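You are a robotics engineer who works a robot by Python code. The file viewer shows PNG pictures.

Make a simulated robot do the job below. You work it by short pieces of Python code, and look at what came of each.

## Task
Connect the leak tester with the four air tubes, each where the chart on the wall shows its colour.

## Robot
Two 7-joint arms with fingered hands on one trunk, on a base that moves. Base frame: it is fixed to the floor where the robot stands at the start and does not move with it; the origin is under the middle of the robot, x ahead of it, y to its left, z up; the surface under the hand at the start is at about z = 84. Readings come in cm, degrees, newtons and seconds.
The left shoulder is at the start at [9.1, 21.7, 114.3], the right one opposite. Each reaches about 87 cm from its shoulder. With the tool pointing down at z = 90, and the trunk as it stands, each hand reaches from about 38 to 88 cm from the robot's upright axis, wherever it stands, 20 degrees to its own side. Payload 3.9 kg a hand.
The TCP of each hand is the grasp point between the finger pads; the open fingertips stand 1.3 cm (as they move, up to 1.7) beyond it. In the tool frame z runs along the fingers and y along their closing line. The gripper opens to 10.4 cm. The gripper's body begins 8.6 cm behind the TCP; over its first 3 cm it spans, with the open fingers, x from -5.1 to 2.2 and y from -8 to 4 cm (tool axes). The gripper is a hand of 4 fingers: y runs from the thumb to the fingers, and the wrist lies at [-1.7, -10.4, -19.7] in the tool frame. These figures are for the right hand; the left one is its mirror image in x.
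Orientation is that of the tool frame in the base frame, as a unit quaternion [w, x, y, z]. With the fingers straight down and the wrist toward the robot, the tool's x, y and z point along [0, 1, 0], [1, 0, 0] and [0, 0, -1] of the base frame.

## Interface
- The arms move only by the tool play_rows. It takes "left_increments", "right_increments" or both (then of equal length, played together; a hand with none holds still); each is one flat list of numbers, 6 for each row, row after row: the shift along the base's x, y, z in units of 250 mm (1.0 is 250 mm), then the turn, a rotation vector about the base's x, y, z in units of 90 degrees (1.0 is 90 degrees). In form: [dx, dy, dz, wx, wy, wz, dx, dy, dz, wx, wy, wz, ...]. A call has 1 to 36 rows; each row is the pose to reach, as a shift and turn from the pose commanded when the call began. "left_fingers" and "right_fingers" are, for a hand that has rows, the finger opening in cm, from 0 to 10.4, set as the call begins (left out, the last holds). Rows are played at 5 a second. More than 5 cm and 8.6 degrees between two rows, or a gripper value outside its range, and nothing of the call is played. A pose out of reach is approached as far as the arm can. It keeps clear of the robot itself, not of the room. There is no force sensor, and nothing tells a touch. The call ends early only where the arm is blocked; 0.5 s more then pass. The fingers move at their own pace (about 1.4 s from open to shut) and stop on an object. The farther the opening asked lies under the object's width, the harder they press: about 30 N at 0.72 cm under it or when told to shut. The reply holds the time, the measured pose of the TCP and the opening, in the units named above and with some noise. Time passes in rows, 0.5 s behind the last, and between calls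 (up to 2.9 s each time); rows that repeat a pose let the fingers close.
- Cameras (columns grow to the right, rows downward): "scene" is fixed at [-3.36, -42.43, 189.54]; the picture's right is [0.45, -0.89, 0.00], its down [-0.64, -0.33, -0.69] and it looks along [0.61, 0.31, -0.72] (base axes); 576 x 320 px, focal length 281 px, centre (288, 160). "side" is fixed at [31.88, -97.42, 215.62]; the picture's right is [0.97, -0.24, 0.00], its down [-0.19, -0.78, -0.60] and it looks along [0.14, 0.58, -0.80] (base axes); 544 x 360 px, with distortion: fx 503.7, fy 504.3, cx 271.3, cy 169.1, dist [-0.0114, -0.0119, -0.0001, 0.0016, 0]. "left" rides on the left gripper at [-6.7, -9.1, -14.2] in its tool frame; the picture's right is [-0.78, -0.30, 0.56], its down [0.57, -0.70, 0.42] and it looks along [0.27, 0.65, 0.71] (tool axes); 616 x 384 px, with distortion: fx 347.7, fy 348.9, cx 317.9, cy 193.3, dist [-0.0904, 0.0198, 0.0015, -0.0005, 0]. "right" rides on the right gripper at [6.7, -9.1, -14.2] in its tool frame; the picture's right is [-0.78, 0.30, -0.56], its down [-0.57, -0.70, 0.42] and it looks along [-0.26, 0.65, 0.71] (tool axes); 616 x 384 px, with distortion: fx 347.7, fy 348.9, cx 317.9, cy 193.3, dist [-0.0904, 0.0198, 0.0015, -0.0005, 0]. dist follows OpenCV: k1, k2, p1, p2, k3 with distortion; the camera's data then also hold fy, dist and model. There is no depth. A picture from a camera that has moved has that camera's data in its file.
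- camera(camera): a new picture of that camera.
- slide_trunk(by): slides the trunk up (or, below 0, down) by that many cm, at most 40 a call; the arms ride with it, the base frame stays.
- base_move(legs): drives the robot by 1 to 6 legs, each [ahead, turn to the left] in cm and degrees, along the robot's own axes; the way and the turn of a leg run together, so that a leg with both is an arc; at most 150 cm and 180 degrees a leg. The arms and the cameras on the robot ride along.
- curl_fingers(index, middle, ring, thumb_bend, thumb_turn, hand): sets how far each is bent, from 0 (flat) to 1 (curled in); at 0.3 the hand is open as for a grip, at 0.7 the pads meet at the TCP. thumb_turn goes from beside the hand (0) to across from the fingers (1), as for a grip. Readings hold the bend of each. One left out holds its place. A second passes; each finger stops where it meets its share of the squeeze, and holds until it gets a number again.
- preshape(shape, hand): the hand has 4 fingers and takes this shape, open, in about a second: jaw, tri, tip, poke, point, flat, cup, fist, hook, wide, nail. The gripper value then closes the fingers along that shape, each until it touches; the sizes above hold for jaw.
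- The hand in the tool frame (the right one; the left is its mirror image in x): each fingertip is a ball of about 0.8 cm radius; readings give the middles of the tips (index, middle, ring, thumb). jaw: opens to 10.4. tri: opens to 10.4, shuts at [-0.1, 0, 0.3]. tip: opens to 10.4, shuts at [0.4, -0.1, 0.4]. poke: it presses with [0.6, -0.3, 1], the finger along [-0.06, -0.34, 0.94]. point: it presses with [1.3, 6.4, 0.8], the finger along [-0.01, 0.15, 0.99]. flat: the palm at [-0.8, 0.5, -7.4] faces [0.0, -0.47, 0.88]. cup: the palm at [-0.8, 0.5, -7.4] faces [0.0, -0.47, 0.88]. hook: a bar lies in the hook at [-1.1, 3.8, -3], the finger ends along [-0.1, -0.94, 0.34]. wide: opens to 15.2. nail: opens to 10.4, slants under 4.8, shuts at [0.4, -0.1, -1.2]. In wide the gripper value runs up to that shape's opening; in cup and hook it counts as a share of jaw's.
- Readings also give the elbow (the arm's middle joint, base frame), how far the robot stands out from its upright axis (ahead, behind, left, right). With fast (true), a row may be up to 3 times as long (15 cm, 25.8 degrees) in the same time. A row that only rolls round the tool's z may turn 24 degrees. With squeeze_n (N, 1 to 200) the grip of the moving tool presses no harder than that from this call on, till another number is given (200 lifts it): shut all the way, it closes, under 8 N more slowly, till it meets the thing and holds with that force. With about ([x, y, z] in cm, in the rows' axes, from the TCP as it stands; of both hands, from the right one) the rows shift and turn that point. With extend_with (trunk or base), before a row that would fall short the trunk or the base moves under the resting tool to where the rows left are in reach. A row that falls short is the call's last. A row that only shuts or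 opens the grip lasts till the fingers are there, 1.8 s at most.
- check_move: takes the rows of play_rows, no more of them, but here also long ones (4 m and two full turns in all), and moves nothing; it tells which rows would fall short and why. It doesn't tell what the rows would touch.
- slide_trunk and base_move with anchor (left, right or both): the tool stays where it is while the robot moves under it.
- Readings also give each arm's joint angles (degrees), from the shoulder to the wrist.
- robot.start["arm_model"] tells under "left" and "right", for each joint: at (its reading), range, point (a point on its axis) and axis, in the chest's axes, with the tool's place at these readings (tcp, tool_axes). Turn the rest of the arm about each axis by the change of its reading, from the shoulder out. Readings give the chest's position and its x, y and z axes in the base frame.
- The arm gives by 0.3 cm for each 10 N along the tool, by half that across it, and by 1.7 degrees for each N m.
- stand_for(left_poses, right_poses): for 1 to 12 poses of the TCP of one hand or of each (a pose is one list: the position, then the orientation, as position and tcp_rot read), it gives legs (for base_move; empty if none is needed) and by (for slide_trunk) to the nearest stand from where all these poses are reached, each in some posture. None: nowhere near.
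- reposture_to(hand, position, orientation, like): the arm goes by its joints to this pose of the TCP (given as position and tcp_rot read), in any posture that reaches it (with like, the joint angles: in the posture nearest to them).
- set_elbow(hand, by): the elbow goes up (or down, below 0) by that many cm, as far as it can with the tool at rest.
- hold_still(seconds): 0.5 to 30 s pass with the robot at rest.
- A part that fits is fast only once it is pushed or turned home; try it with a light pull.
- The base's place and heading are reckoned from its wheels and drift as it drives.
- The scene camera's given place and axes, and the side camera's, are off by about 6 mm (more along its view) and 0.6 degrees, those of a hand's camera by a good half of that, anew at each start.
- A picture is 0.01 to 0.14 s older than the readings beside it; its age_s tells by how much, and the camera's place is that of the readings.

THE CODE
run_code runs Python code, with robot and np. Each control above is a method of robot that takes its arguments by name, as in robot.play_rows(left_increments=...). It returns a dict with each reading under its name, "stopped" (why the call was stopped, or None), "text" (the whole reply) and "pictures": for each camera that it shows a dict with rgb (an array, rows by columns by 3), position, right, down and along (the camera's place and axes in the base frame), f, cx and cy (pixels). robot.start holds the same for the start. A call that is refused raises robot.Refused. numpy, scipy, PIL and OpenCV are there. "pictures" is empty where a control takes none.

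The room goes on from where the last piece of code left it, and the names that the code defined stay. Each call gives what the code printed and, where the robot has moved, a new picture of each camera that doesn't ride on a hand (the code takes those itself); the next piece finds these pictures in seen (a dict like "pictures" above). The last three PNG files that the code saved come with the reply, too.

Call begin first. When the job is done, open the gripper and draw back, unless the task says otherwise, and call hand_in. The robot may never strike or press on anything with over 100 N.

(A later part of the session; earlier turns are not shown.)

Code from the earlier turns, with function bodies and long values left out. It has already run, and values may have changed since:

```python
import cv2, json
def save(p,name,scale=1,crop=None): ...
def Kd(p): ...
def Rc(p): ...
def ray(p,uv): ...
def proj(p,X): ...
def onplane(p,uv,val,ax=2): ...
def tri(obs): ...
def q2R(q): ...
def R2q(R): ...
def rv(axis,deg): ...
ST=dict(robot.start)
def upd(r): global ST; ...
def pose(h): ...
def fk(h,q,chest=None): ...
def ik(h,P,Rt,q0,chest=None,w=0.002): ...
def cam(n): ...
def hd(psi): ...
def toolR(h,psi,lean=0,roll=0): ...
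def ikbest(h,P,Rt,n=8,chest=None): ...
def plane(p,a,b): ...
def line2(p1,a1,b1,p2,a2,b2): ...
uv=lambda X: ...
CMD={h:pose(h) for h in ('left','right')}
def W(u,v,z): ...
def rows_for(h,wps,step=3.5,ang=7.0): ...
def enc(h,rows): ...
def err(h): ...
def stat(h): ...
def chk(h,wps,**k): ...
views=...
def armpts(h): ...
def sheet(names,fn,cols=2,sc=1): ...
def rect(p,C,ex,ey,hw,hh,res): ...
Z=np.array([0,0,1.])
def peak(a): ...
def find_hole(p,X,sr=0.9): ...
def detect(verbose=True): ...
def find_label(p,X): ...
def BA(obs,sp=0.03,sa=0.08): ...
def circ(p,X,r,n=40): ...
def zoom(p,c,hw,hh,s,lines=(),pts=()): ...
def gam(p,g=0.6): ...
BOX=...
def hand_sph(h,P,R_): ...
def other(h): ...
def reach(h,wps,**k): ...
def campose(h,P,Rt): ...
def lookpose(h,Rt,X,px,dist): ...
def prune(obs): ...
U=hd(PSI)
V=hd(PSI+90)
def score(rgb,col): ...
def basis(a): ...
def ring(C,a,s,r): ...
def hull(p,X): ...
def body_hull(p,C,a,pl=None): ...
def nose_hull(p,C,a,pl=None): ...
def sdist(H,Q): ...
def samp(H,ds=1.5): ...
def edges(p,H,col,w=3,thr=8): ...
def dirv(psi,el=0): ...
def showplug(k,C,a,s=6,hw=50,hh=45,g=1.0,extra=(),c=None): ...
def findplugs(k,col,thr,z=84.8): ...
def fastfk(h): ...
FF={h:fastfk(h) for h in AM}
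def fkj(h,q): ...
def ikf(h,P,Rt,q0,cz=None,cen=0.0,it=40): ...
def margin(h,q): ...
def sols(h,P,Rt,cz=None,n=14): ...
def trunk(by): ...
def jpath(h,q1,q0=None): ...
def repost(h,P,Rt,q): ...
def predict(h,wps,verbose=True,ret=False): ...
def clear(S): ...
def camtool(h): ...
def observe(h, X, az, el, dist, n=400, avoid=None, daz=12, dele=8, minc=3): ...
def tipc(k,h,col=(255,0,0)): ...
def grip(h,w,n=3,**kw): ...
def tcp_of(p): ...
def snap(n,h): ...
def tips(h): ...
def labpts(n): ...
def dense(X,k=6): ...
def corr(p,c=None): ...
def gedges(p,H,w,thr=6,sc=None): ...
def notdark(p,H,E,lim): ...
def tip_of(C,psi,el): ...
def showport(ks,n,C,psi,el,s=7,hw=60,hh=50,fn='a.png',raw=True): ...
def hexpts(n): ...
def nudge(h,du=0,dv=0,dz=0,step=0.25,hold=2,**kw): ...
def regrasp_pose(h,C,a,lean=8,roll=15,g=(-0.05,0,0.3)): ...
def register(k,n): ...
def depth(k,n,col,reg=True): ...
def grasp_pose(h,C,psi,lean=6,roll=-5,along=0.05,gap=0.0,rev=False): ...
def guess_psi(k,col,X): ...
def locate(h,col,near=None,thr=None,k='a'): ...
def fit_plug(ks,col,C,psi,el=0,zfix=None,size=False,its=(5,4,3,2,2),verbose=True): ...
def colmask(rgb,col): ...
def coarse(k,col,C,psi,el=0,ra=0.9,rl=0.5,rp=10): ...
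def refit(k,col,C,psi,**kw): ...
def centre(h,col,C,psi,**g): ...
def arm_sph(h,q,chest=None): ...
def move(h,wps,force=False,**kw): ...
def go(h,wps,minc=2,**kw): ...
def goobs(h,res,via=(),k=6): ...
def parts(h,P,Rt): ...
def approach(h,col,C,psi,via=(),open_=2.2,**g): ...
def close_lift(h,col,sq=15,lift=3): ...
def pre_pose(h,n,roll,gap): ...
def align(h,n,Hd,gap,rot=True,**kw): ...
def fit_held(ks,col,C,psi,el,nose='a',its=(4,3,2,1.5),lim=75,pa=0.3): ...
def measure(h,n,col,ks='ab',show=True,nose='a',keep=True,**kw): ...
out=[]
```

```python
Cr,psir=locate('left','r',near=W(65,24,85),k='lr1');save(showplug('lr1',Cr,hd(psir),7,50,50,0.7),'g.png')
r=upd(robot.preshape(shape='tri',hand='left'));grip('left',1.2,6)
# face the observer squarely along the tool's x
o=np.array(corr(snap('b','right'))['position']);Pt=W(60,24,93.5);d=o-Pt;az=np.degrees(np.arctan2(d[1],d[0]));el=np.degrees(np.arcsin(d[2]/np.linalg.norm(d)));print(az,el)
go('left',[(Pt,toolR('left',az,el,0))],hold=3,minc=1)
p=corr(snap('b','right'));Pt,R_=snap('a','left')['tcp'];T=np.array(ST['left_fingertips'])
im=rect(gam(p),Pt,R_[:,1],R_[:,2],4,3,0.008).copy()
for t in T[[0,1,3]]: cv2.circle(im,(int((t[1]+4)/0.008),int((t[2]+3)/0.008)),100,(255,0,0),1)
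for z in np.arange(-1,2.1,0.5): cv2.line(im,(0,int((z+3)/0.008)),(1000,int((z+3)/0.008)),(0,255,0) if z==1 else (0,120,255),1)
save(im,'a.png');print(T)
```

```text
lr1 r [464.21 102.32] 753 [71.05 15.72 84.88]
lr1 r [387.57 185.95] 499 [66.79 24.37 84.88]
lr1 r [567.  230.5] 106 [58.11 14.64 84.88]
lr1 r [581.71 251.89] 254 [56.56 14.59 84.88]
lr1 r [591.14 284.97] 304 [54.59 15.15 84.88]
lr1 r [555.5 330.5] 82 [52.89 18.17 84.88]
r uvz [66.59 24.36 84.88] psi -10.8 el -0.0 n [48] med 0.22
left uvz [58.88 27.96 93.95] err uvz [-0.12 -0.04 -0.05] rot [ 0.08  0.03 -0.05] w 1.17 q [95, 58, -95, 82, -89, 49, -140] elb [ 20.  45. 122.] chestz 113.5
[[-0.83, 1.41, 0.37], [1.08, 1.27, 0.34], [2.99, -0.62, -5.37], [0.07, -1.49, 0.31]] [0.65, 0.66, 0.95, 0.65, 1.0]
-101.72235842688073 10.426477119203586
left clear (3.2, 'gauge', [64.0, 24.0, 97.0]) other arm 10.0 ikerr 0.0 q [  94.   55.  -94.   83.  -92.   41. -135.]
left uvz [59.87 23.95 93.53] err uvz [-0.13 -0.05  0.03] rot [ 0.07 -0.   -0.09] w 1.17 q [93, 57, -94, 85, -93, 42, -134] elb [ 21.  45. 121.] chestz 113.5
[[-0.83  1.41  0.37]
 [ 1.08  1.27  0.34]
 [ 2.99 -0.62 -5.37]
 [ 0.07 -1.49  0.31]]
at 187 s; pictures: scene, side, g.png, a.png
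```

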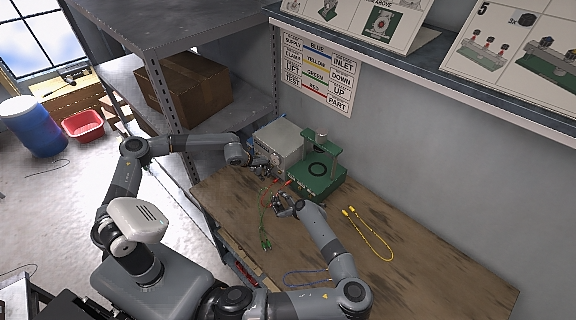

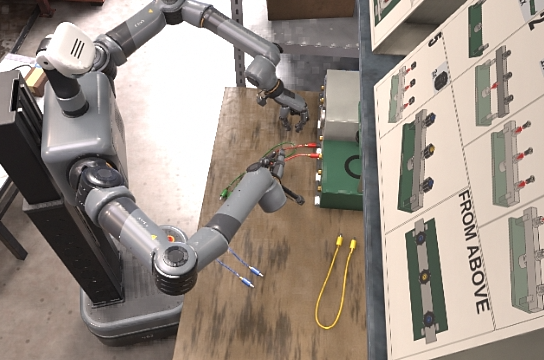

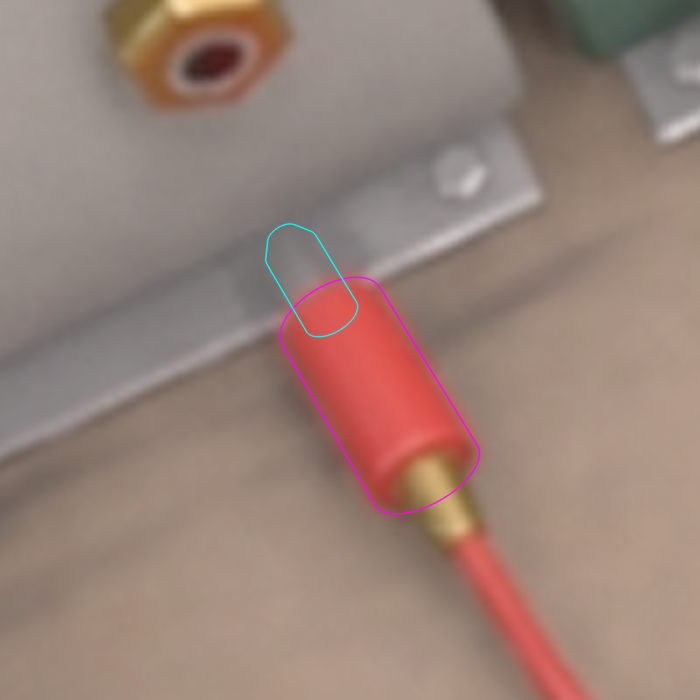

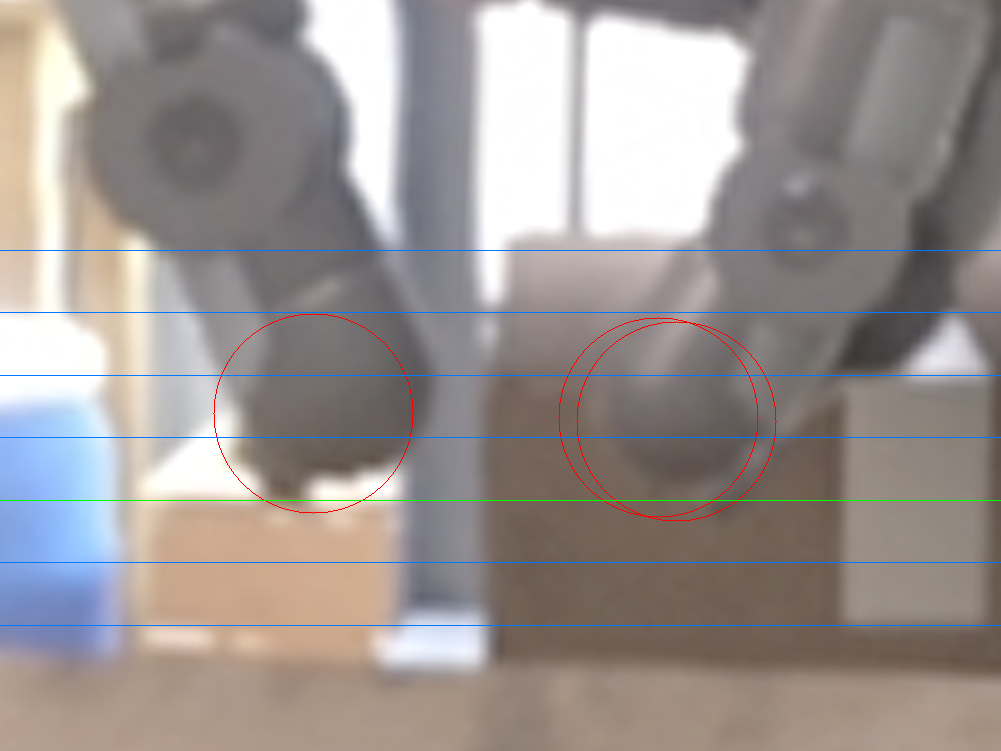

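```python
Rt=toolR('left',-10,0,-3.5)
go('left',[(W(55,34,92),toolR('left',-50,5,5)),(W(54,36,87),Rt)],hold=2,minc=1,fingers=2.1)
for z in np.arange(85.8,84.85,-0.1):
    move('left',[(W(54,36,z),Rt)],step=0.6,hold=1,quiet=True);p=snap('a','left')
    e1=pose('left')[0][2]-z;e2=p['tcp'][0][2]-z
    print('%.2f read %+.2f cam %+.2f'%(z,e1,e2),err('left')[1],[ST['left_fingertips'][i] for i in (0,1,3)])
    if (e1+e2)/2>0.33: break
nudge('left',0,0,3,step=1)
```

```text
left clear (1.7, 'table', [54.0, 36.0, 87.0]) other arm 9.3 ikerr 0.0 q [  97.   37. -106.   66.  -99.   92.  -53.]
left uvz [53.97 35.91 87.04] err uvz [-0.03 -0.09  0.04] rot [ 0.16  0.12 -0.21] w 2.04 q [98, 39, -108, 68, -98, 92, -53] elb [ 27.  38. 121.] chestz 113.41
85.80 read +0.07 cam +0.22 [ 0.18 -0.04 -0.34] [[-0.83, 1.82, 0.31], [1.1, 1.82, 0.47], [0.0, -1.86, 0.26]]
85.70 read -0.06 cam -0.02 [ 0.18 -0.05 -0.21] [[-0.83, 1.82, 0.31], [1.1, 1.82, 0.47], [0.0, -1.86, 0.26]]
85.60 read +0.03 cam +0.06 [ 0.18 -0.04 -0.34] [[-0.83, 1.82, 0.31], [1.1, 1.82, 0.47], [0.0, -1.86, 0.26]]
85.50 read +0.08 cam +0.03 [ 0.18 -0.04 -0.34] [[-0.83, 1.82, 0.31], [1.1, 1.82, 0.47], [0.0, -1.86, 0.26]]
85.40 read -0.06 cam +0.06 [ 0.18 -0.04 -0.34] [[-0.83, 1.82, 0.31], [1.1, 1.82, 0.47], [0.0, -1.86, 0.26]]
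85.30 read +0.02 cam +0.14 [ 0.18 -0.04 -0.34] [[-0.83, 1.82, 0.31], [1.1, 1.82, 0.47], [0.0, -1.86, 0.26]]
85.20 read +0.15 cam +0.22 [-0.06 -0.14 -0.22] [[-0.83, 1.82, 0.31], [1.1, 1.82, 0.47], [0.0, -1.86, 0.26]]
85.10 read +0.28 cam +0.42 [-0.07 -0.26 -0.22] [[-0.83, 1.82, 0.31], [1.1, 1.82, 0.47], [0.0, -1.86, 0.26]]
left uvz [53.84 36.1  88.16] err uvz [-0.16  0.1   0.06] rot [ 0.18  0.01 -0.21] w 2.2 q [99, 40, -107, 69, -98, 92, -53] elb [ 26.  38. 121.] chestz 113.31
at 196 s; pictures: scene, side
```

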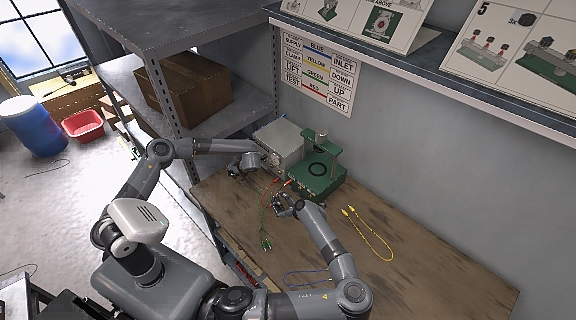

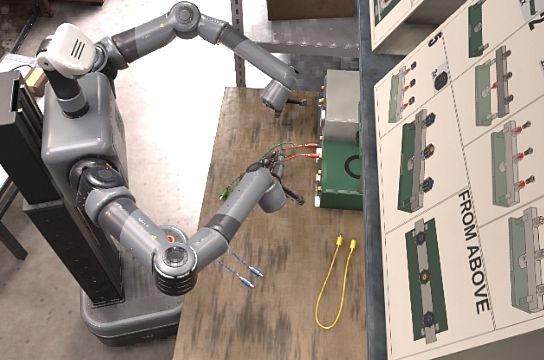

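```python
TZ=84.17
def grasp_pose(h,C,psi,lean=3,roll=-3.5,along=-0.12,gap=0.0,rev=False):
    s=1 if h=='right' else -1
    Rt=toolR(h,psi+(180 if rev else 0),lean,roll);a=hd(psi+(180 if rev else 0));b=np.cross(Z,a)
    T=np.array([[0.8*s,1.05,0.42],[-1.08*s,1.05,0.4],[0.0,-1.25,0.28]])@Rt.T
    N=np.array([[1.1*s,1.5,1.3],[0.5*s,1.5,1.3],[-1.4*s,1.5,1.3],[0.3*s,-1.7,1.13],[-0.3*s,-1.7,1.13]])@Rt.T
    mid=(T[0]+T[1])/4+T[2]/2
    P=C-b*(mid@b)-a*along;P[2]=TZ+gap-N[:,2].min()
    return P,Rt
print(grasp_pose('left',Cr,psir,lean=0)[0])
for lean,roll in ((8,-3),(11,-2),(11,3),(14,0)):
    P,Rt=grasp_pose('left',Cr,psir,lean=lean,roll=roll,along=0.0);print(lean,roll,uv(P));parts('left',P,Rt)
    print('thumb/camera spheres',[(uv(c).round(1).tolist(),r) for c,r in hand_sph('left',P,Rt)[3:5]+hand_sph('left',P,Rt)[-2:]])
print(uv(pose('right')[0]))
```

```text
[71.02  1.91 85.4 ]
8 -3 [66.58 24.44 85.57]
q [  90.   -7.  -41.    2. -164.   88.  -70.] e 0.71 arm (3.3, 'tester', [63.0, 15.0, 100.0]) upper hand (0.3, 'bridge', [73.0, 15.0, 100.0])
thumb/camera spheres [([66.7, 20.3, 88.3], 1.5), ([66.4, 17.9, 93.2], 2.5), ([72.5, 15.3, 100.1], 3.2), ([72.5, 13.8, 101.8], 3.2)]
11 -2 [66.58 24.45 85.66]
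q [  92.   -3. -103.   10. -102.   86.  -64.] e 0.00 arm (3.3, 'tester', [63.0, 15.0, 100.0]) upper hand (1.1, 'bridge', [72.0, 15.0, 101.0])
thumb/camera spheres [([66.6, 20.3, 88.5], 1.5), ([65.9, 18.0, 93.3], 2.5), ([71.7, 15.4, 100.6], 3.2), ([71.6, 13.9, 102.3], 3.2)]
11 3 [66.58 24.48 85.79]
q [  93.    4. -101.   20.  -99.   85.  -61.] e 0.00 arm (2.6, 'tester', [63.0, 16.0, 101.0]) upper hand (1.3, 'bridge', [72.0, 17.0, 101.0])
thumb/camera spheres [([66.5, 20.6, 88.9], 1.5), ([65.8, 18.7, 93.9], 2.5), ([71.5, 16.8, 101.5], 3.2), ([71.4, 15.5, 103.3], 3.2)]
14 0 [66.58 24.46 85.77]
q [  94.    5. -102.   25. -102.   84.  -56.] e 0.01 arm (3.6, 'tester', [63.0, 16.0, 100.0]) upper hand (1.6, 'gauge', [65.0, 27.0, 93.0])
thumb/camera spheres [([66.4, 20.4, 88.7], 1.5), ([65.5, 18.3, 93.5], 2.5), ([70.9, 15.9, 101.2], 3.2), ([70.6, 14.4, 102.9], 3.2)]
[56.34 11.49 95.17]
at 196 s; pictures: none, as the robot has not moved
```

```python
for nm,ob in [('postL',[('l0',(888/2,266/2)),('r0',(259/2,57/2))]),('postR',[('l0',(1117/2,172/2)),('r0',(385/2,207/2))]),('barLfront',[('l0',(803/2,148/2)),('l8',(243,421-384))])]:
    X,e=tri([(corr(views[k]),q) for k,q in ob]);print(nm,uv(X),e)
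go('right',[(CMD['right'][0]+W(-1,-7,0),CMD['right'][1])])
C,psi=approach('left','r',Cr,psir,via=[(W(58,27,93),toolR('left',psir,13,0))],lean=13,roll=0,along=0.0)
```

```text
postL [81.18 19.54 92.19] [0.24, 0.24]
postR [81.13  1.92 92.45] [0.19, 0.19]
barLfront [ 78.52  20.33 109.53] [0.05, 0.05]
right clear (5.4, 'table', [54.0, 6.0, 91.0]) other arm 13.5 ikerr 0.0 q [ 55.  90. -64. 118. 153. -38. 141.]
right uvz [55.2   4.48 94.96] err uvz [-0.07 -0.01 -0.25] rot [ 0.07 -0.13  0.26] w 1.59 q [55, 88, -64, 117, 152, -38, 142] elb [ 33. -41. 116.] chestz 113.31
left clear (2.6, 'table', [64.0, 24.0, 88.0]) other arm 7.2 ikerr 0.01 q [  98.   14. -102.   42. -100.   88.  -49.]
left uvz [63.68 23.95 88.04] err uvz [-0.13 -0.13  0.09] rot [0.15 0.11 0.16] w 2.26 q [98, 17, -102, 45, -101, 88, -48] elb [ 31.  28. 118.] chestz 113.31
r uvz [66.42 24.35 84.88] psi -12.0 el -0.0 n [70] med 0.12
left uvz [66.45 24.54 85.8 ] err uvz [-0.04  0.07  0.05] rot [0.03 0.2  0.27] w 2.26 q [94, 9, -102, 29, -102, 85, -55] elb [ 31.  25. 114.] chestz 113.31
in tool (array([ 0.34, -0.09,  0.78]), array([-0.98, -0.  ,  0.22])) tips z [85.6  85.02 85.4 ] [[-0.83, 1.82, 0.31], [1.1, 1.82, 0.47], [2.99, -0.62, -5.37], [0.06, -1.96, 0.3]]
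at 202 s; pictures: scene, side, g.png
```

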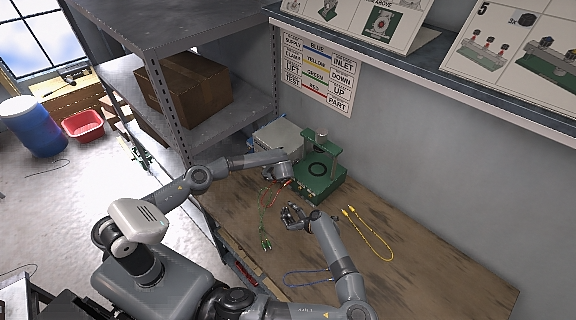

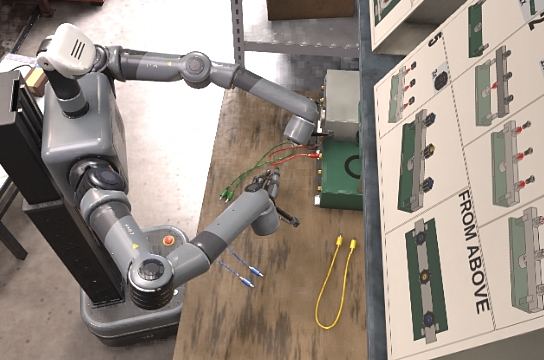

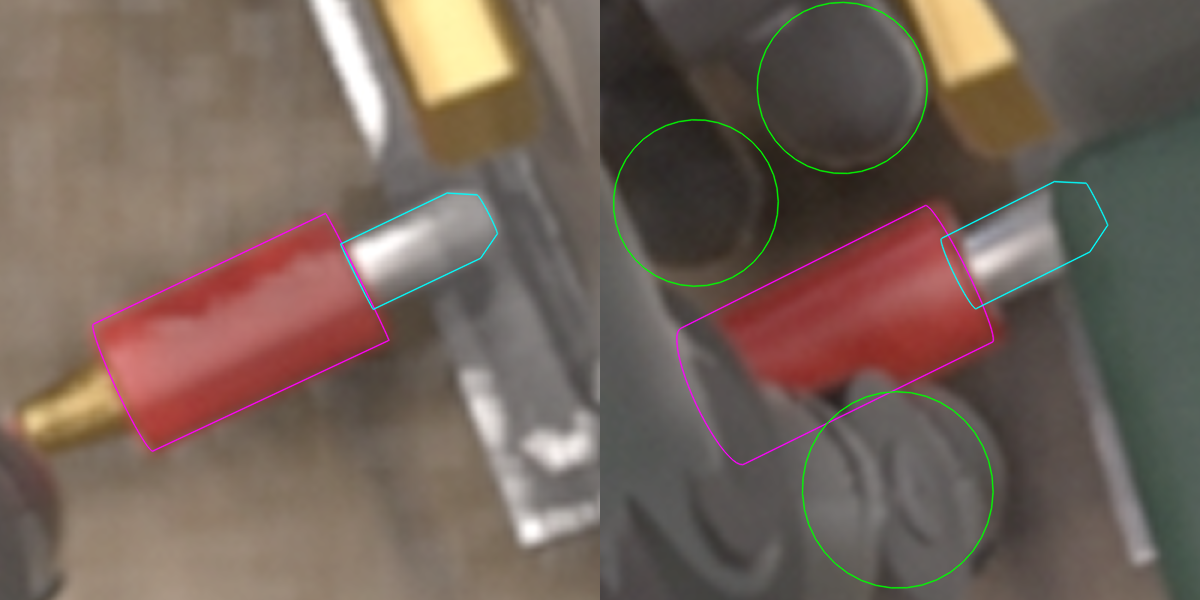

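```python
BOX['bridge']=((78.3,-0.5,84),(85,21,118));BOX['fix']=((69.65,0,84),(90,20.5,93.0))
close_lift('left','r',sq=8,lift=1.5)
```

```text
left uvz [66.45 24.51 85.83] err uvz [-0.04  0.04  0.08] rot [0.03 0.2  0.27] w 0.68 q [94, 9, -102, 29, -102, 85, -55] elb [ 31.  25. 114.] chestz 113.31
[[-0.68, 0.78, 0.31], [1.06, 0.88, 0.44], [3.02, -0.6, -5.96], [-0.01, -1.35, 0.27]] [0.7, 0.7, 0.99, 0.66, 1.0]
left uvz [66.39 24.43 86.36] err uvz [-0.11 -0.04  0.11] rot [0.03 0.2  0.27] w 0.38 q [94, 9, -102, 30, -102, 85, -55] elb [ 31.  25. 115.] chestz 113.31
[[-0.67, 0.43, 0.24], [1.02, 0.52, 0.36], [3.06, -0.6, -6.23], [-0.1, -0.75, 0.08]]
left uvz [66.3  24.43 87.36] err uvz [-0.2  -0.04  0.11] rot [0.03 0.2  0.27] w 0.0 q [96, 10, -102, 31, -101, 86, -55] elb [ 31.  26. 116.] chestz 113.31
[[-0.68, 0.43, 0.4], [1.13, 0.27, 0.23], [3.06, -0.66, -5.48], [-0.03, -0.66, 0.18]]
at 208 s; pictures: scene, side, h.png
```

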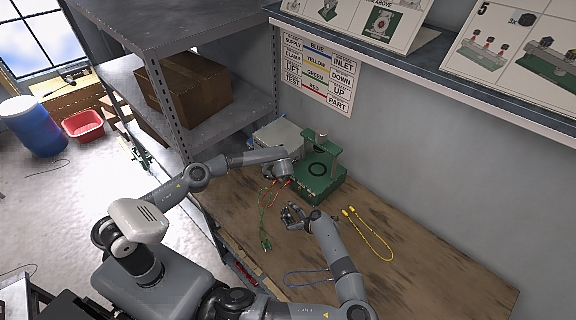

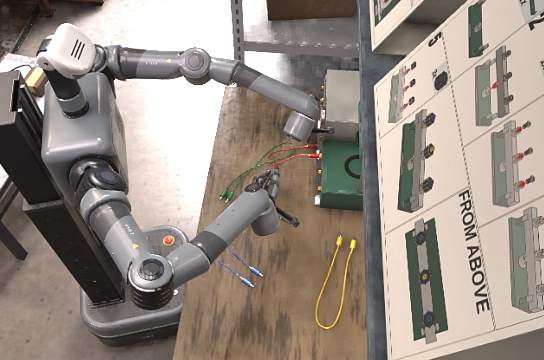

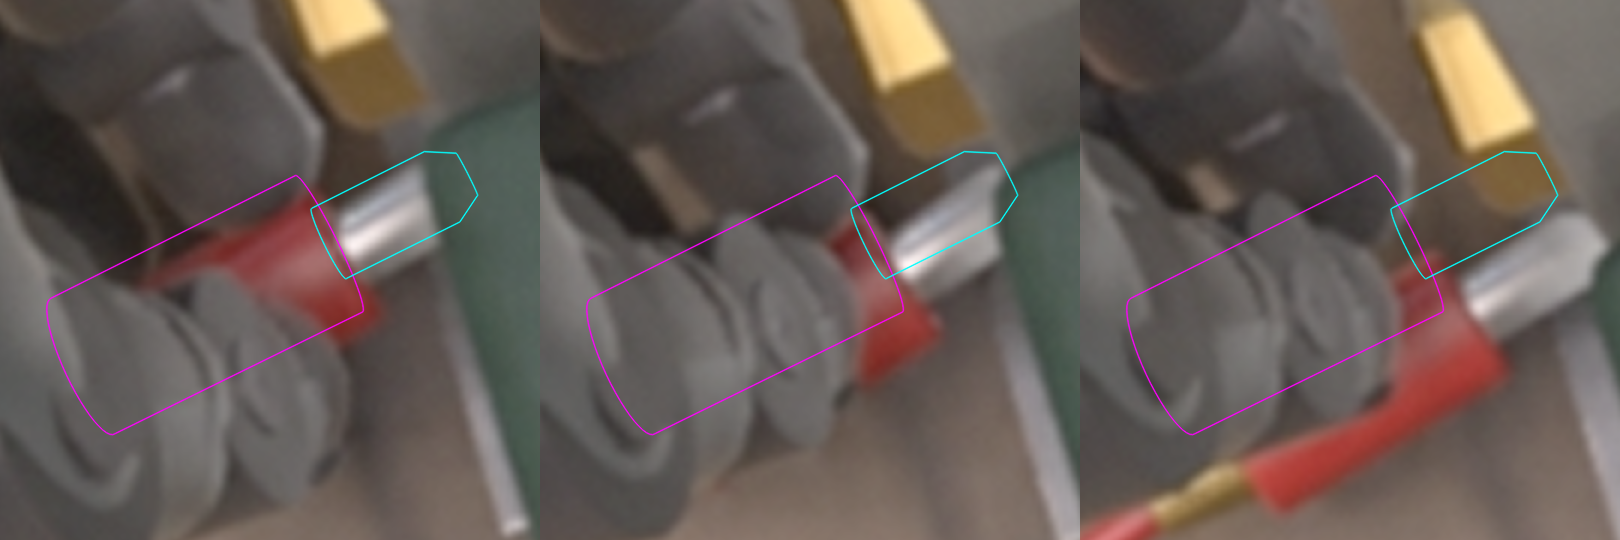

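```python
grip('left',2.3,3);nudge('left',-2.8,0,0.7,step=1);snap('a','left')
C,psi=refit('a','r',C,psi,rp=5)
C,psi=approach('left','r',C,psi,lean=11,roll=-2,along=0.0)
```

```text
left uvz [66.32 24.42 87.31] err uvz [-0.18 -0.05  0.06] rot [0.03 0.2  0.27] w 2.26 q [95, 10, -102, 31, -101, 86, -55] elb [ 31.  26. 115.] chestz 113.31
[[-0.96, 2.04, 0.51], [1.12, 1.9, 0.43], [3.06, -0.66, -5.48], [0.04, -1.98, 0.32]] [0.61, 0.61, 0.95, 0.61, 1.0]
left uvz [63.68 24.41 88.02] err uvz [-0.02 -0.06  0.07] rot [0.29 0.13 0.17] w 2.26 q [98, 18, -102, 47, -101, 88, -48] elb [ 30.  29. 118.] chestz 113.31
r uvz [66.34 24.06 84.88] psi -5.7 el -0.0 n [71] med 0.18
left clear (2.6, 'table', [63.0, 23.0, 88.0]) other arm 6.3 ikerr 0.0 q [  97.    8. -102.   31. -100.   93.  -51.]
left uvz [63.52 23.5  87.89] err uvz [-0.07 -0.02  0.03] rot [ 0.08 -0.02 -0.23] w 2.22 q [97, 11, -102, 36, -100, 93, -49] elb [ 31.  26. 116.] chestz 113.31
r uvz [66.25 24.09 84.88] psi -5.9 el -0.0 n [69] med 0.1
left uvz [66.31 24.25 85.76] err uvz [-0.11 -0.15  0.1 ] rot [-0.13 -0.08 -0.1 ] w 2.22 q [91, -6, -97, 2, -107, 88, -64] elb [ 30.  18. 111.] chestz 113.67
in tool (array([ 0.18, -0.27,  0.84]), array([-0.98, -0.  ,  0.19])) tips z [85.57 85.18 85.36] [[-0.75, 1.9, 0.4], [1.12, 1.9, 0.43], [3.06, -0.66, -5.48], [0.04, -1.98, 0.32]]
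at 214 s; pictures: scene, side, g.png
```

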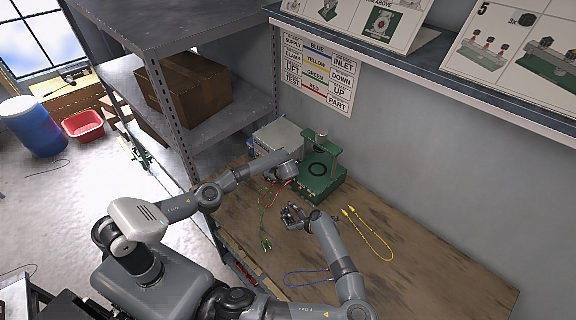

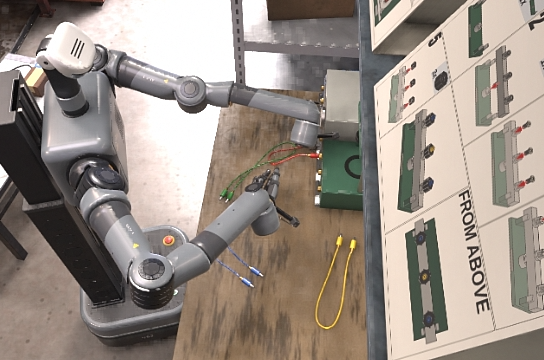

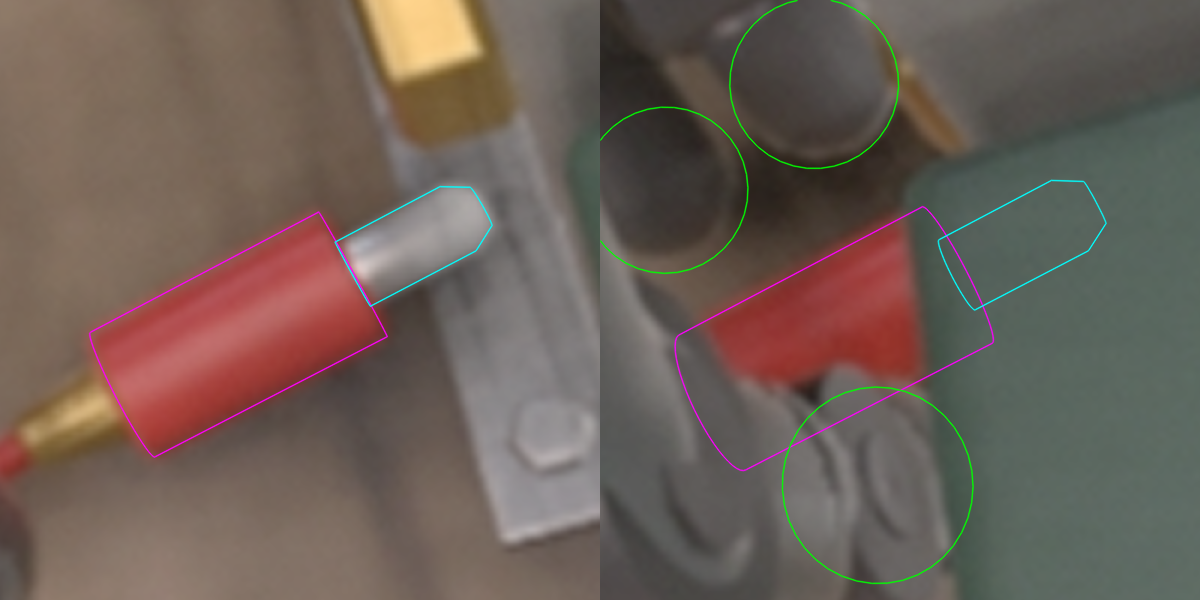

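```python
grip('left',0,6,squeeze_n=6)
P0,R0=CMD['left']
move('left',[(P0-U*3+V*0.7+Z*0.03,R0)],step=0.5);print(ST['left_fingertips'])
if ST['left_gripper_width']>0.4:
    go('left',[(W(60,29,P0[2]+0.03),rv(Z,15)@R0),(W(56.5,33,P0[2]+0.03),rv(Z,32)@R0)],minc=-0.5,step=0.8,ang=4);print(ST['left_fingertips'])
snap('a','left');save(views['a'],'a.png',1.5)
```

```text
left uvz [66.27 24.33 85.77] err uvz [-0.15 -0.07  0.11] rot [-0.   -0.16  0.02] w 0.35 q [91, -6, -97, 2, -107, 88, -64] elb [ 30.  18. 111.] chestz 113.67
[[-0.73, 0.65, 0.36], [1.08, 1.03, 0.36], [3.0, -0.61, -6.14], [0.0, -1.36, 0.34]] [0.69, 0.68, 1.0, 0.67, 1.0]
left uvz [63.29 25.06 85.96] err uvz [-0.12 -0.04  0.27] rot [ 0.03 -0.27  0.02] w 0.24 q [93, 13, -98, 37, -105, 92, -49] elb [ 31.  27. 115.] chestz 113.19
[[-0.73, 0.65, 0.36], [1.08, 1.03, 0.36], [3.02, -0.44, -6.18], [-0.02, -1.16, 0.36]]
at 218 s; pictures: scene, side, a.png
```

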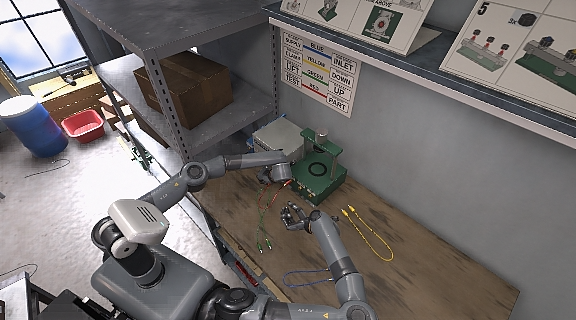

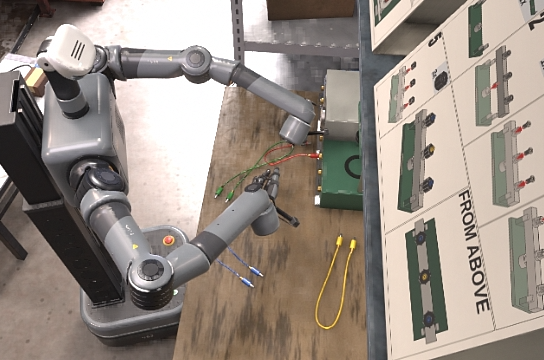

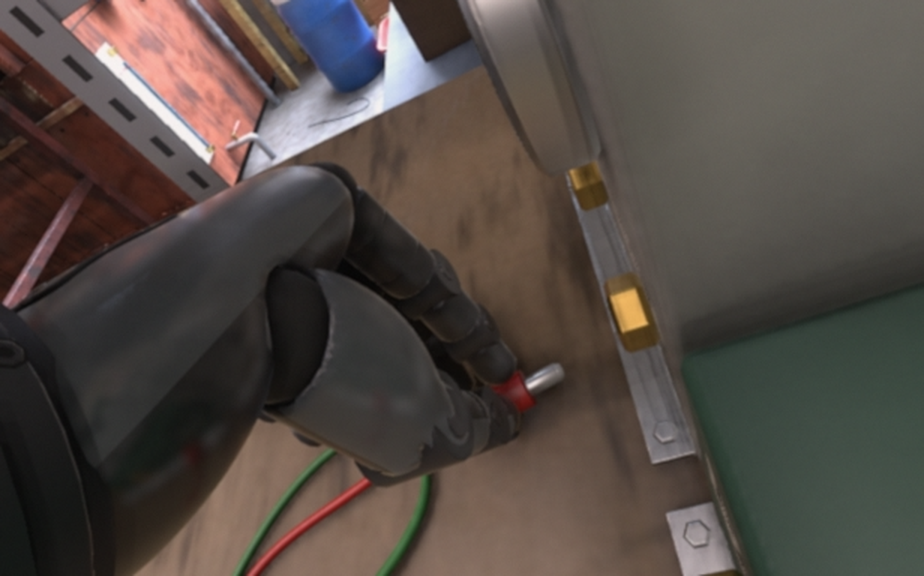

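```python
def predict(h,wps,verbose=True,ret=False):
    q=np.array(ST[h+'_joint angles']);worst=(99,);mo=99;me=0;zmin=999
    o=other(h);So=hand_sph(o,*pose(o))+arm_sph(o,ST[o+'_joint angles'])
    Co=np.array([c for c,r in So]);ro=np.array([r for c,r in So])
    for P,Rt in rows_for(h,wps,3,8):
        q,e=ikf(h,P,Rt,q);me=max(me,e);zmin=min(zmin,P[2])
        S=hand_sph(h,P,Rt)+arm_sph(h,q);c=min(clear(S[4:]),clear([(x+Z*max(0,89-x[2]),r) for x,r in S[:4]]),key=lambda t:t[0])
        if c[0]<worst[0]: worst=c
        for c_,r_ in S: mo=min(mo,(np.linalg.norm(Co-c_,axis=1)-ro-r_).min())
    if zmin<85.2: worst=(-1,'low')
    if verbose: print(h,'clear',worst,'other arm',round(mo,1),'ikerr',round(me,2),'q',q.round())
    return worst[0],mo,me
go('left',[(W(59,28,P0[2]),R0),(W(55.5,33,P0[2]),rv(Z,18)@R0)],minc=1.5,step=0.7,ang=3);print(ST['left_fingertips'])
grip('left',2.3,3);P1,R1=CMD['left'];move('left',[(P1+Z*3,R1),(P1+Z*3-hd(12)*3,R1)],step=1,hold=2)
C,psi=locate('left','r',near=P1);save(showplug('a',C,hd(psi),4,100,80,0.7),'a.png')
```

```text
left clear (1.0, 'tester', [67.0, 18.0, 101.0]) other arm 6.6 ikerr 0.0 q [  92.   29.  -99.   56. -101.   99.  -31.]
Traceback (most recent call last):
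  File "code74", line 14, in <module>
    go('left',[(W(59,28,P0[2]),R0),(W(55.5,33,P0[2]),rv(Z,18)@R0)],minc=1.5,step=0.7,ang=3);print(ST['left_fingertips'])
    ~~^^^^^^^^^^^^^^^^^^^^^^^^^^^^^^^^^^^^^^^^^^^^^^^^^^^^^^^^^^^^^^^^^^^^^^^^^^^^^^^^^^^^^
  File "code55", line 17, in go
    if c<minc or mo<2: raise RuntimeError('NOT MOVED: clearance')
                       ^^^^^^^^^^^^^^^^^^^^^^^^^^^^^^^^^^^^^^^^^^
RuntimeError: NOT MOVED: clearance
at 218 s; pictures: none, as the robot has not moved
```

```python
go('left',[(W(58.5,25.5,P0[2]),R0),(W(55.5,33,P0[2]),rv(Z,18)@R0)],minc=1.2,step=0.7,ang=3);print(ST['left_fingertips'])
grip('left',2.3,3);P1,R1=CMD['left'];move('left',[(P1+Z*3,R1),(P1+Z*3-hd(12)*3,R1)],step=1,hold=2)
C,psi=locate('left','r',near=P1);save(showplug('a',C,hd(psi),4,100,80,0.7),'a.png')
```

```text
left clear (1.5, 'gauge', [64.0, 23.0, 101.0]) other arm 5.4 ikerr 0.0 q [  92.   29.  -99.   56. -101.   99.  -31.]
left uvz [55.3  32.83 86.06] err uvz [-0.2  -0.17  0.4 ] rot [ 0.01 -0.06 -0.22] w 0.34 q [92, 32, -99, 59, -100, 100, -30] elb [ 28.  36. 117.] chestz 113.19
[[-0.8, 0.43, 0.33], [1.07, 0.66, 0.28], [3.02, -0.44, -6.18], [0.01, -0.83, 0.18]]
left uvz [55.45 33.02 85.67] err uvz [-0.05  0.02  0.01] rot [ 0.05  0.09 -0.09] w 2.41 q [92, 31, -99, 59, -101, 100, -30] elb [ 29.  36. 117.] chestz 112.96
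[[-0.86, 1.85, 0.43], [1.04, 1.93, 0.37], [3.03, -0.7, -5.43], [0.05, -2.13, 0.26]] [0.61, 0.61, 0.95, 0.6, 1.0]
left uvz [52.84 31.53 88.8 ] err uvz [-0.08  0.06  0.14] rot [ 0.1  -0.02 -0.1 ] w 2.19 q [95, 36, -98, 69, -99, 103, -25] elb [ 27.  37. 119.] chestz 112.97
a r [244.82  15.14] 1166 [27.45 75.58 84.88]
a r [394.21 265.12] 1009 [55.71 32.88 84.88]
r uvz [55.69 32.83 84.88] psi 27.0 el -0.0 n [68] med 0.08
at 227 s; pictures: scene, side, a.png
```

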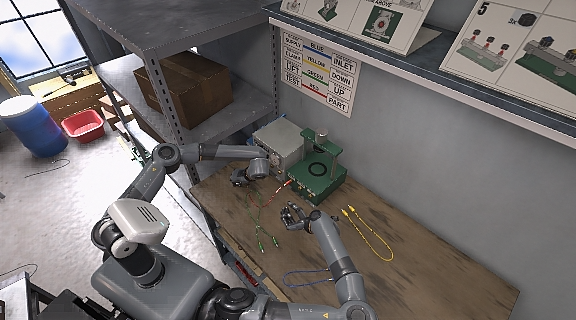

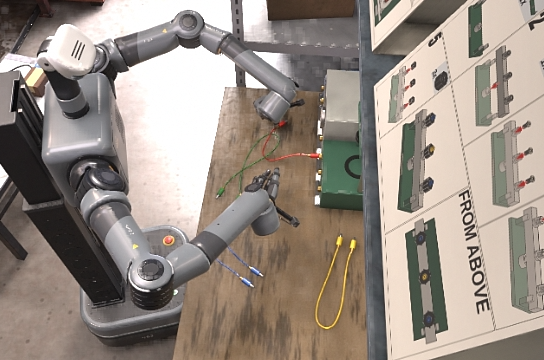

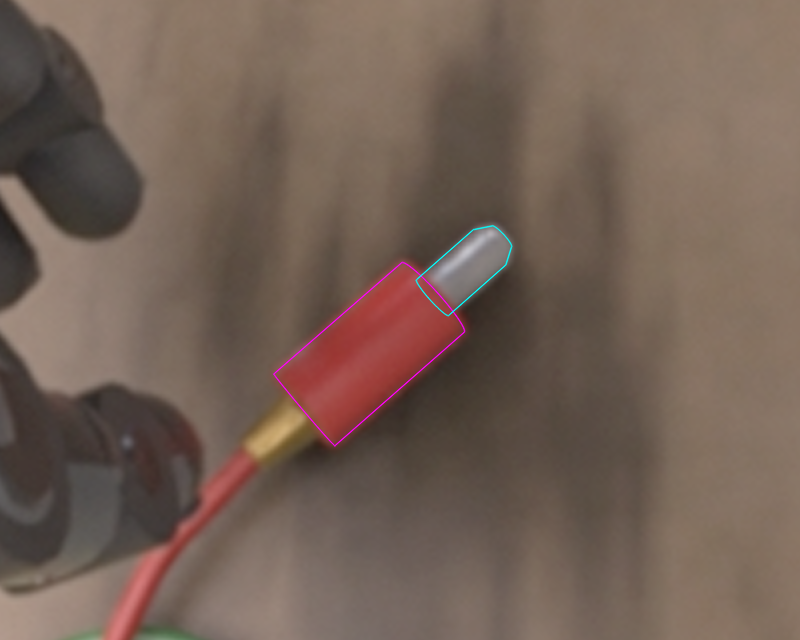

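```python
for lean in (0,3):
    P,Rt=grasp_pose('left',C,psi,lean=lean);parts('left',P,Rt)
p=seen['side'];S=hand_sph('left',*pose('left'))+arm_sph('left',ST['left_joint angles'])[-7:]
cp=np.array(views['a']['position'])
save(zoom(p,proj(p,cp),45,45,10,[(circ(p,c,r),(255,0,0)) for c,r in S[9:13]+S[-1:]],[(proj(p,cp),(0,255,0))]),'a.png')
p=corr(snap('b','right'));save(zoom(gam(p),np.array([308,192]),308,192,2,[],[(proj(p,cp),(0,255,0))]),'b.png')
p=seen['scene'];save(zoom(gam(p),proj(p,cp),35,35,12,[(circ(p,c,r),(255,0,0)) for c,r in S[10:12]],[(proj(p,cp),(0,255,0))]),'c.png')
```

```text
q [ 89.  15. -98.  23. -93. 110. -42.] e 0.01 arm (1.5, 'gauge', [63.0, 23.0, 104.0]) upper hand (-2.2, 'gauge', [69.0, 30.0, 101.0])
q [ 89.  17. -98.  29. -94. 109. -37.] e 0.00 arm (2.1, 'gauge', [62.0, 22.0, 103.0]) upper hand (-1.7, 'gauge', [68.0, 29.0, 101.0])
at 227 s; pictures: a.png, b.png, c.png
```

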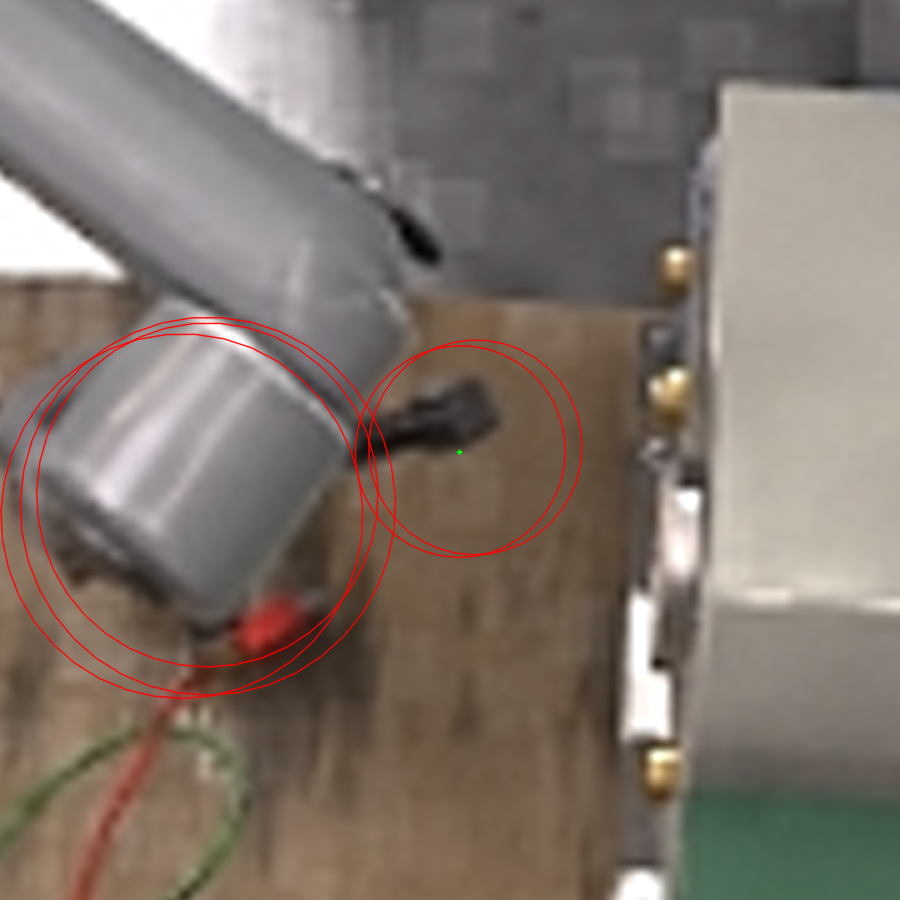

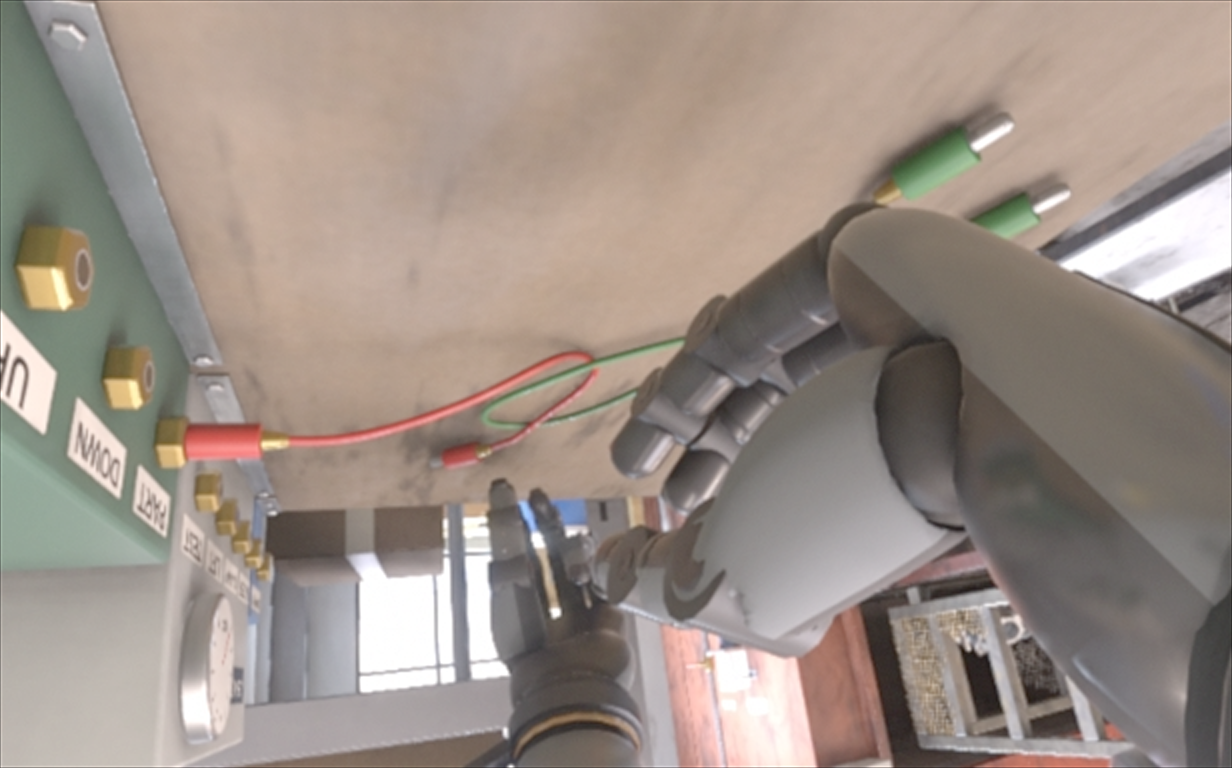

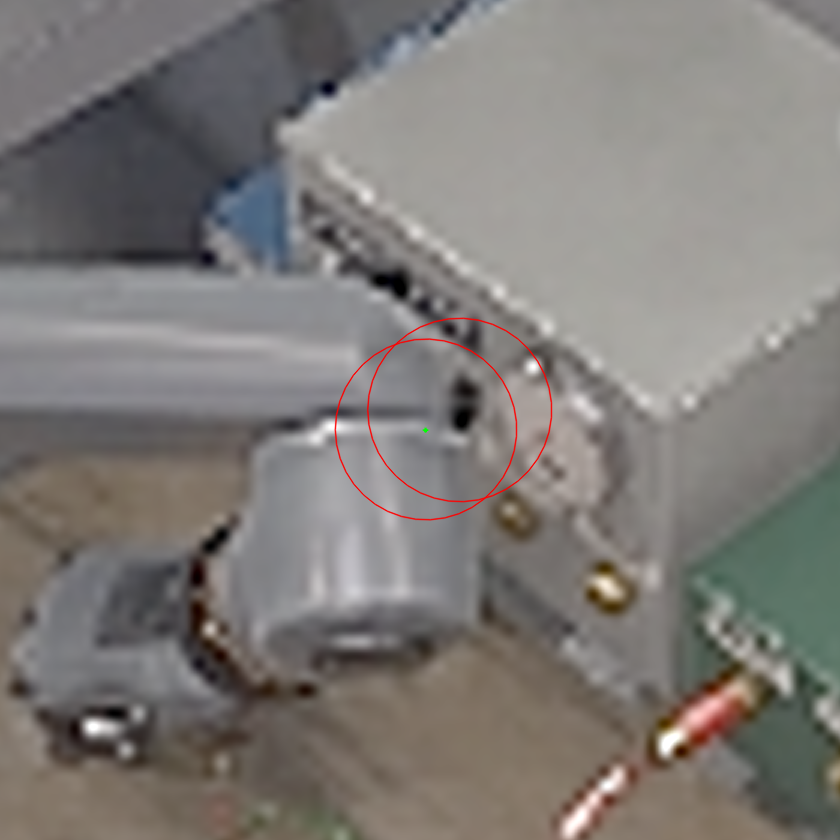

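```python
def joints(h,q,chest=None):
    ax,pt,K,K2,at,tcp,TA,rg=FF[h];Rr=np.eye(3);t=np.zeros(3);A=np.zeros((7,3));Pp=np.zeros((7,3));d=np.radians(np.array(q)-at)
    for i in range(7):
        Pp[i]=Rr@pt[i]+t;A[i]=Rr@ax[i];Rr=Rr@(np.eye(3)+np.sin(d[i])*K[i]+(1-np.cos(d[i]))*K2[i]);t=Pp[i]-Rr@pt[i]
    Cx=np.array(ST['chest axes']).T;c=np.array(ST['chest position'] if chest is None else chest)
    return Pp@Cx.T+c,A@Cx.T
p=seen['side'];ims=[]
for h in ('left','right'):
    Pp,A=joints(h,ST[h+'_joint angles'])
    ls=[(proj(p,[Pp[5],Pp[5]+A[5]*7]),(255,0,0)),(proj(p,[Pp[5],Pp[5]-A[5]*7]),(0,0,255)),(proj(p,Pp[2:]),(0,255,0))]
    ims.append(zoom(p,proj(p,Pp[4]),100,80,4,ls))
    print(h,'offset of j5 point along j6 axis',(Pp[4]-Pp[5])@A[5],'j5 axis miss',np.linalg.norm(np.cross(Pp[5]-Pp[4],A[4])))
save(np.hstack(ims),'a.png')
```

```text
left offset of j5 point along j6 axis 6.158531574202483 j5 axis miss 6.1593335959720985
right offset of j5 point along j6 axis -6.156552769012195 j5 axis miss 6.155478668253255
at 227 s; pictures: a.png
```

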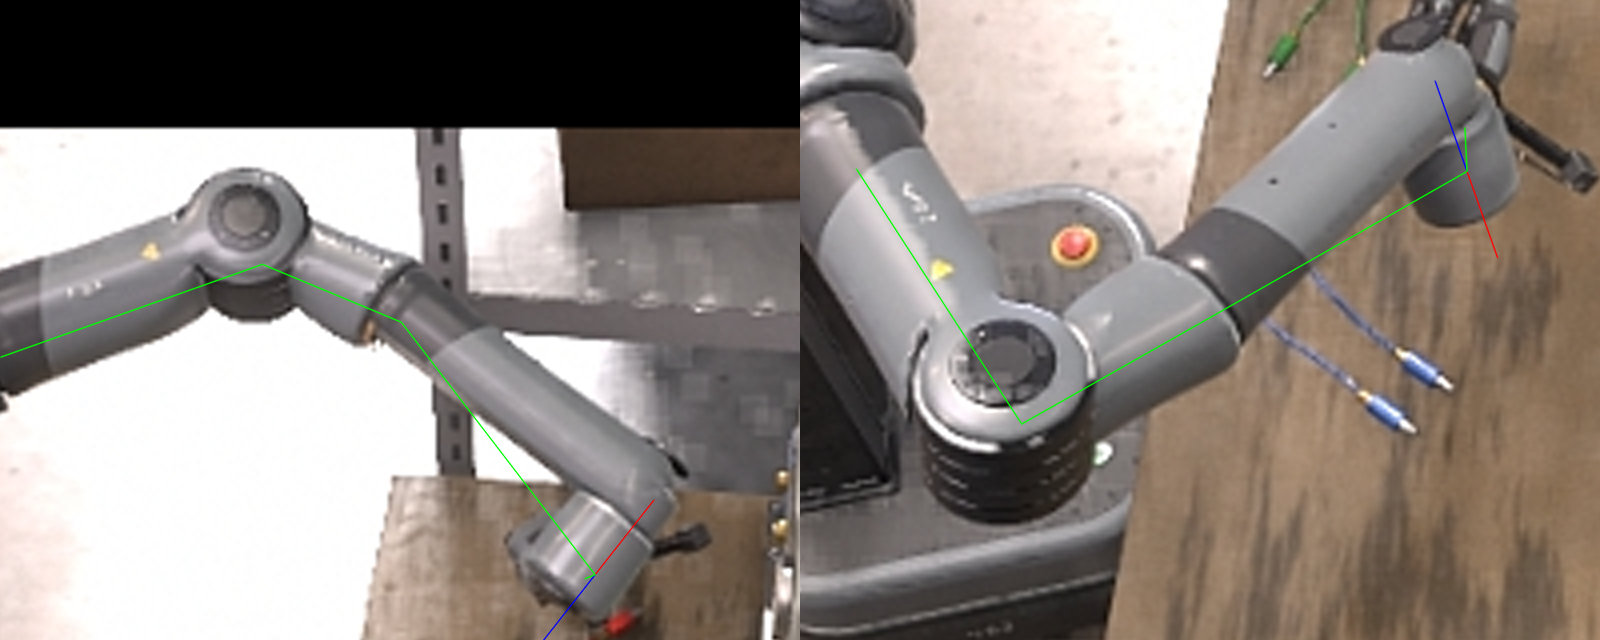

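```python
def arm_sph(h,q,chest=None):
    pts,A=joints(h,q,chest);sg=1 if h=='left' else -1;E=pts[5]+A[5]*sg*7.5;o=[(pts[3],7)]
    for a,b,r in ((pts[2],pts[3],5.5),(pts[3],pts[4],5.2),(pts[4],E,4.3),(E,pts[5],4.8),(pts[5],pts[6],5.0)):
        for t in np.linspace(0,1,6): o.append((a+(b-a)*t,r))
    return o
def hand_sph(h,P,R_):
    s=1 if h=='right' else -1
    S=[((0,0,-0.5),1.6),((-1,4,-3),1.5),((1,4,-3),1.2),((0,-3,-3),1.4),((0,-5.5,-8),2.3),((-3,3,-7),2.2),((0.3,3,-7.5),2.0),((-1.3,-2,-11),3.6),((-1.7,-7,-15),4),((-1.7,-10.4,-19.7),5),((6.7,-9.1,-14.2),1.5),((6.9,-9.7,-15),1.8),((4,-9,-15.5),1.3)]
    return [(P+R_@(np.array(c)*[s,1,1]),r) for c,r in S]
for lean in (0,3):
    P,Rt=grasp_pose('left',C,psi,lean=lean);parts('left',P,Rt)
```

```text
q [ 89.  15. -98.  23. -93. 110. -42.] e 0.01 arm (2.0, 'gauge', [63.0, 23.0, 104.0]) upper hand (-0.7, 'gauge', [68.0, 30.0, 100.0])
q [ 89.  17. -98.  29. -94. 109. -37.] e 0.00 arm (2.6, 'gauge', [62.0, 22.0, 103.0]) upper hand (-0.6, 'gauge', [68.0, 30.0, 100.0])
at 227 s; pictures: none, as the robot has not moved
```

```python
P,Rt=grasp_pose('left',C,psi,lean=12,roll=6);parts('left',P,Rt)
C,psi=approach('left','r',C,psi,lean=12,roll=6,along=0.0)
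```

```text
q [ 90.  31. -95.  53. -95. 100. -20.] e 0.01 arm (6.5, 'tester', [61.0, 28.0, 108.0]) upper hand (3.9, 'gauge', [64.0, 30.0, 103.0])
left clear (3.2, 'table', [53.0, 31.0, 89.0]) other arm 12.7 ikerr 0.0 q [ 92.  34. -94.  62. -94. 102. -15.]
left uvz [53.58 30.96 88.14] err uvz [-0.05  0.03  0.06] rot [ 0.1  -0.12  0.06] w 2.19 q [92, 36, -94, 64, -94, 102, -14] elb [ 27.  38. 118.] chestz 112.97
r uvz [55.68 32.88 84.88] psi 27.4 el -0.0 n [69] med 0.16
left uvz [55.6  32.89 85.84] err uvz [-0.09 -0.02 -0.04] rot [0.03 0.13 0.06] w 2.19 q [90, 32, -95, 55, -95, 100, -19] elb [ 28.  36. 116.] chestz 112.97
in tool (array([0.16, 0.15, 1.06]), array([-0.98, -0.  ,  0.21])) tips z [85.52 85.19 85.91] [[-0.86, 1.85, 0.43], [1.04, 1.93, 0.37], [3.03, -0.7, -5.43], [0.05, -2.04, 0.25]]
at 231 s; pictures: scene, side, g.png
```

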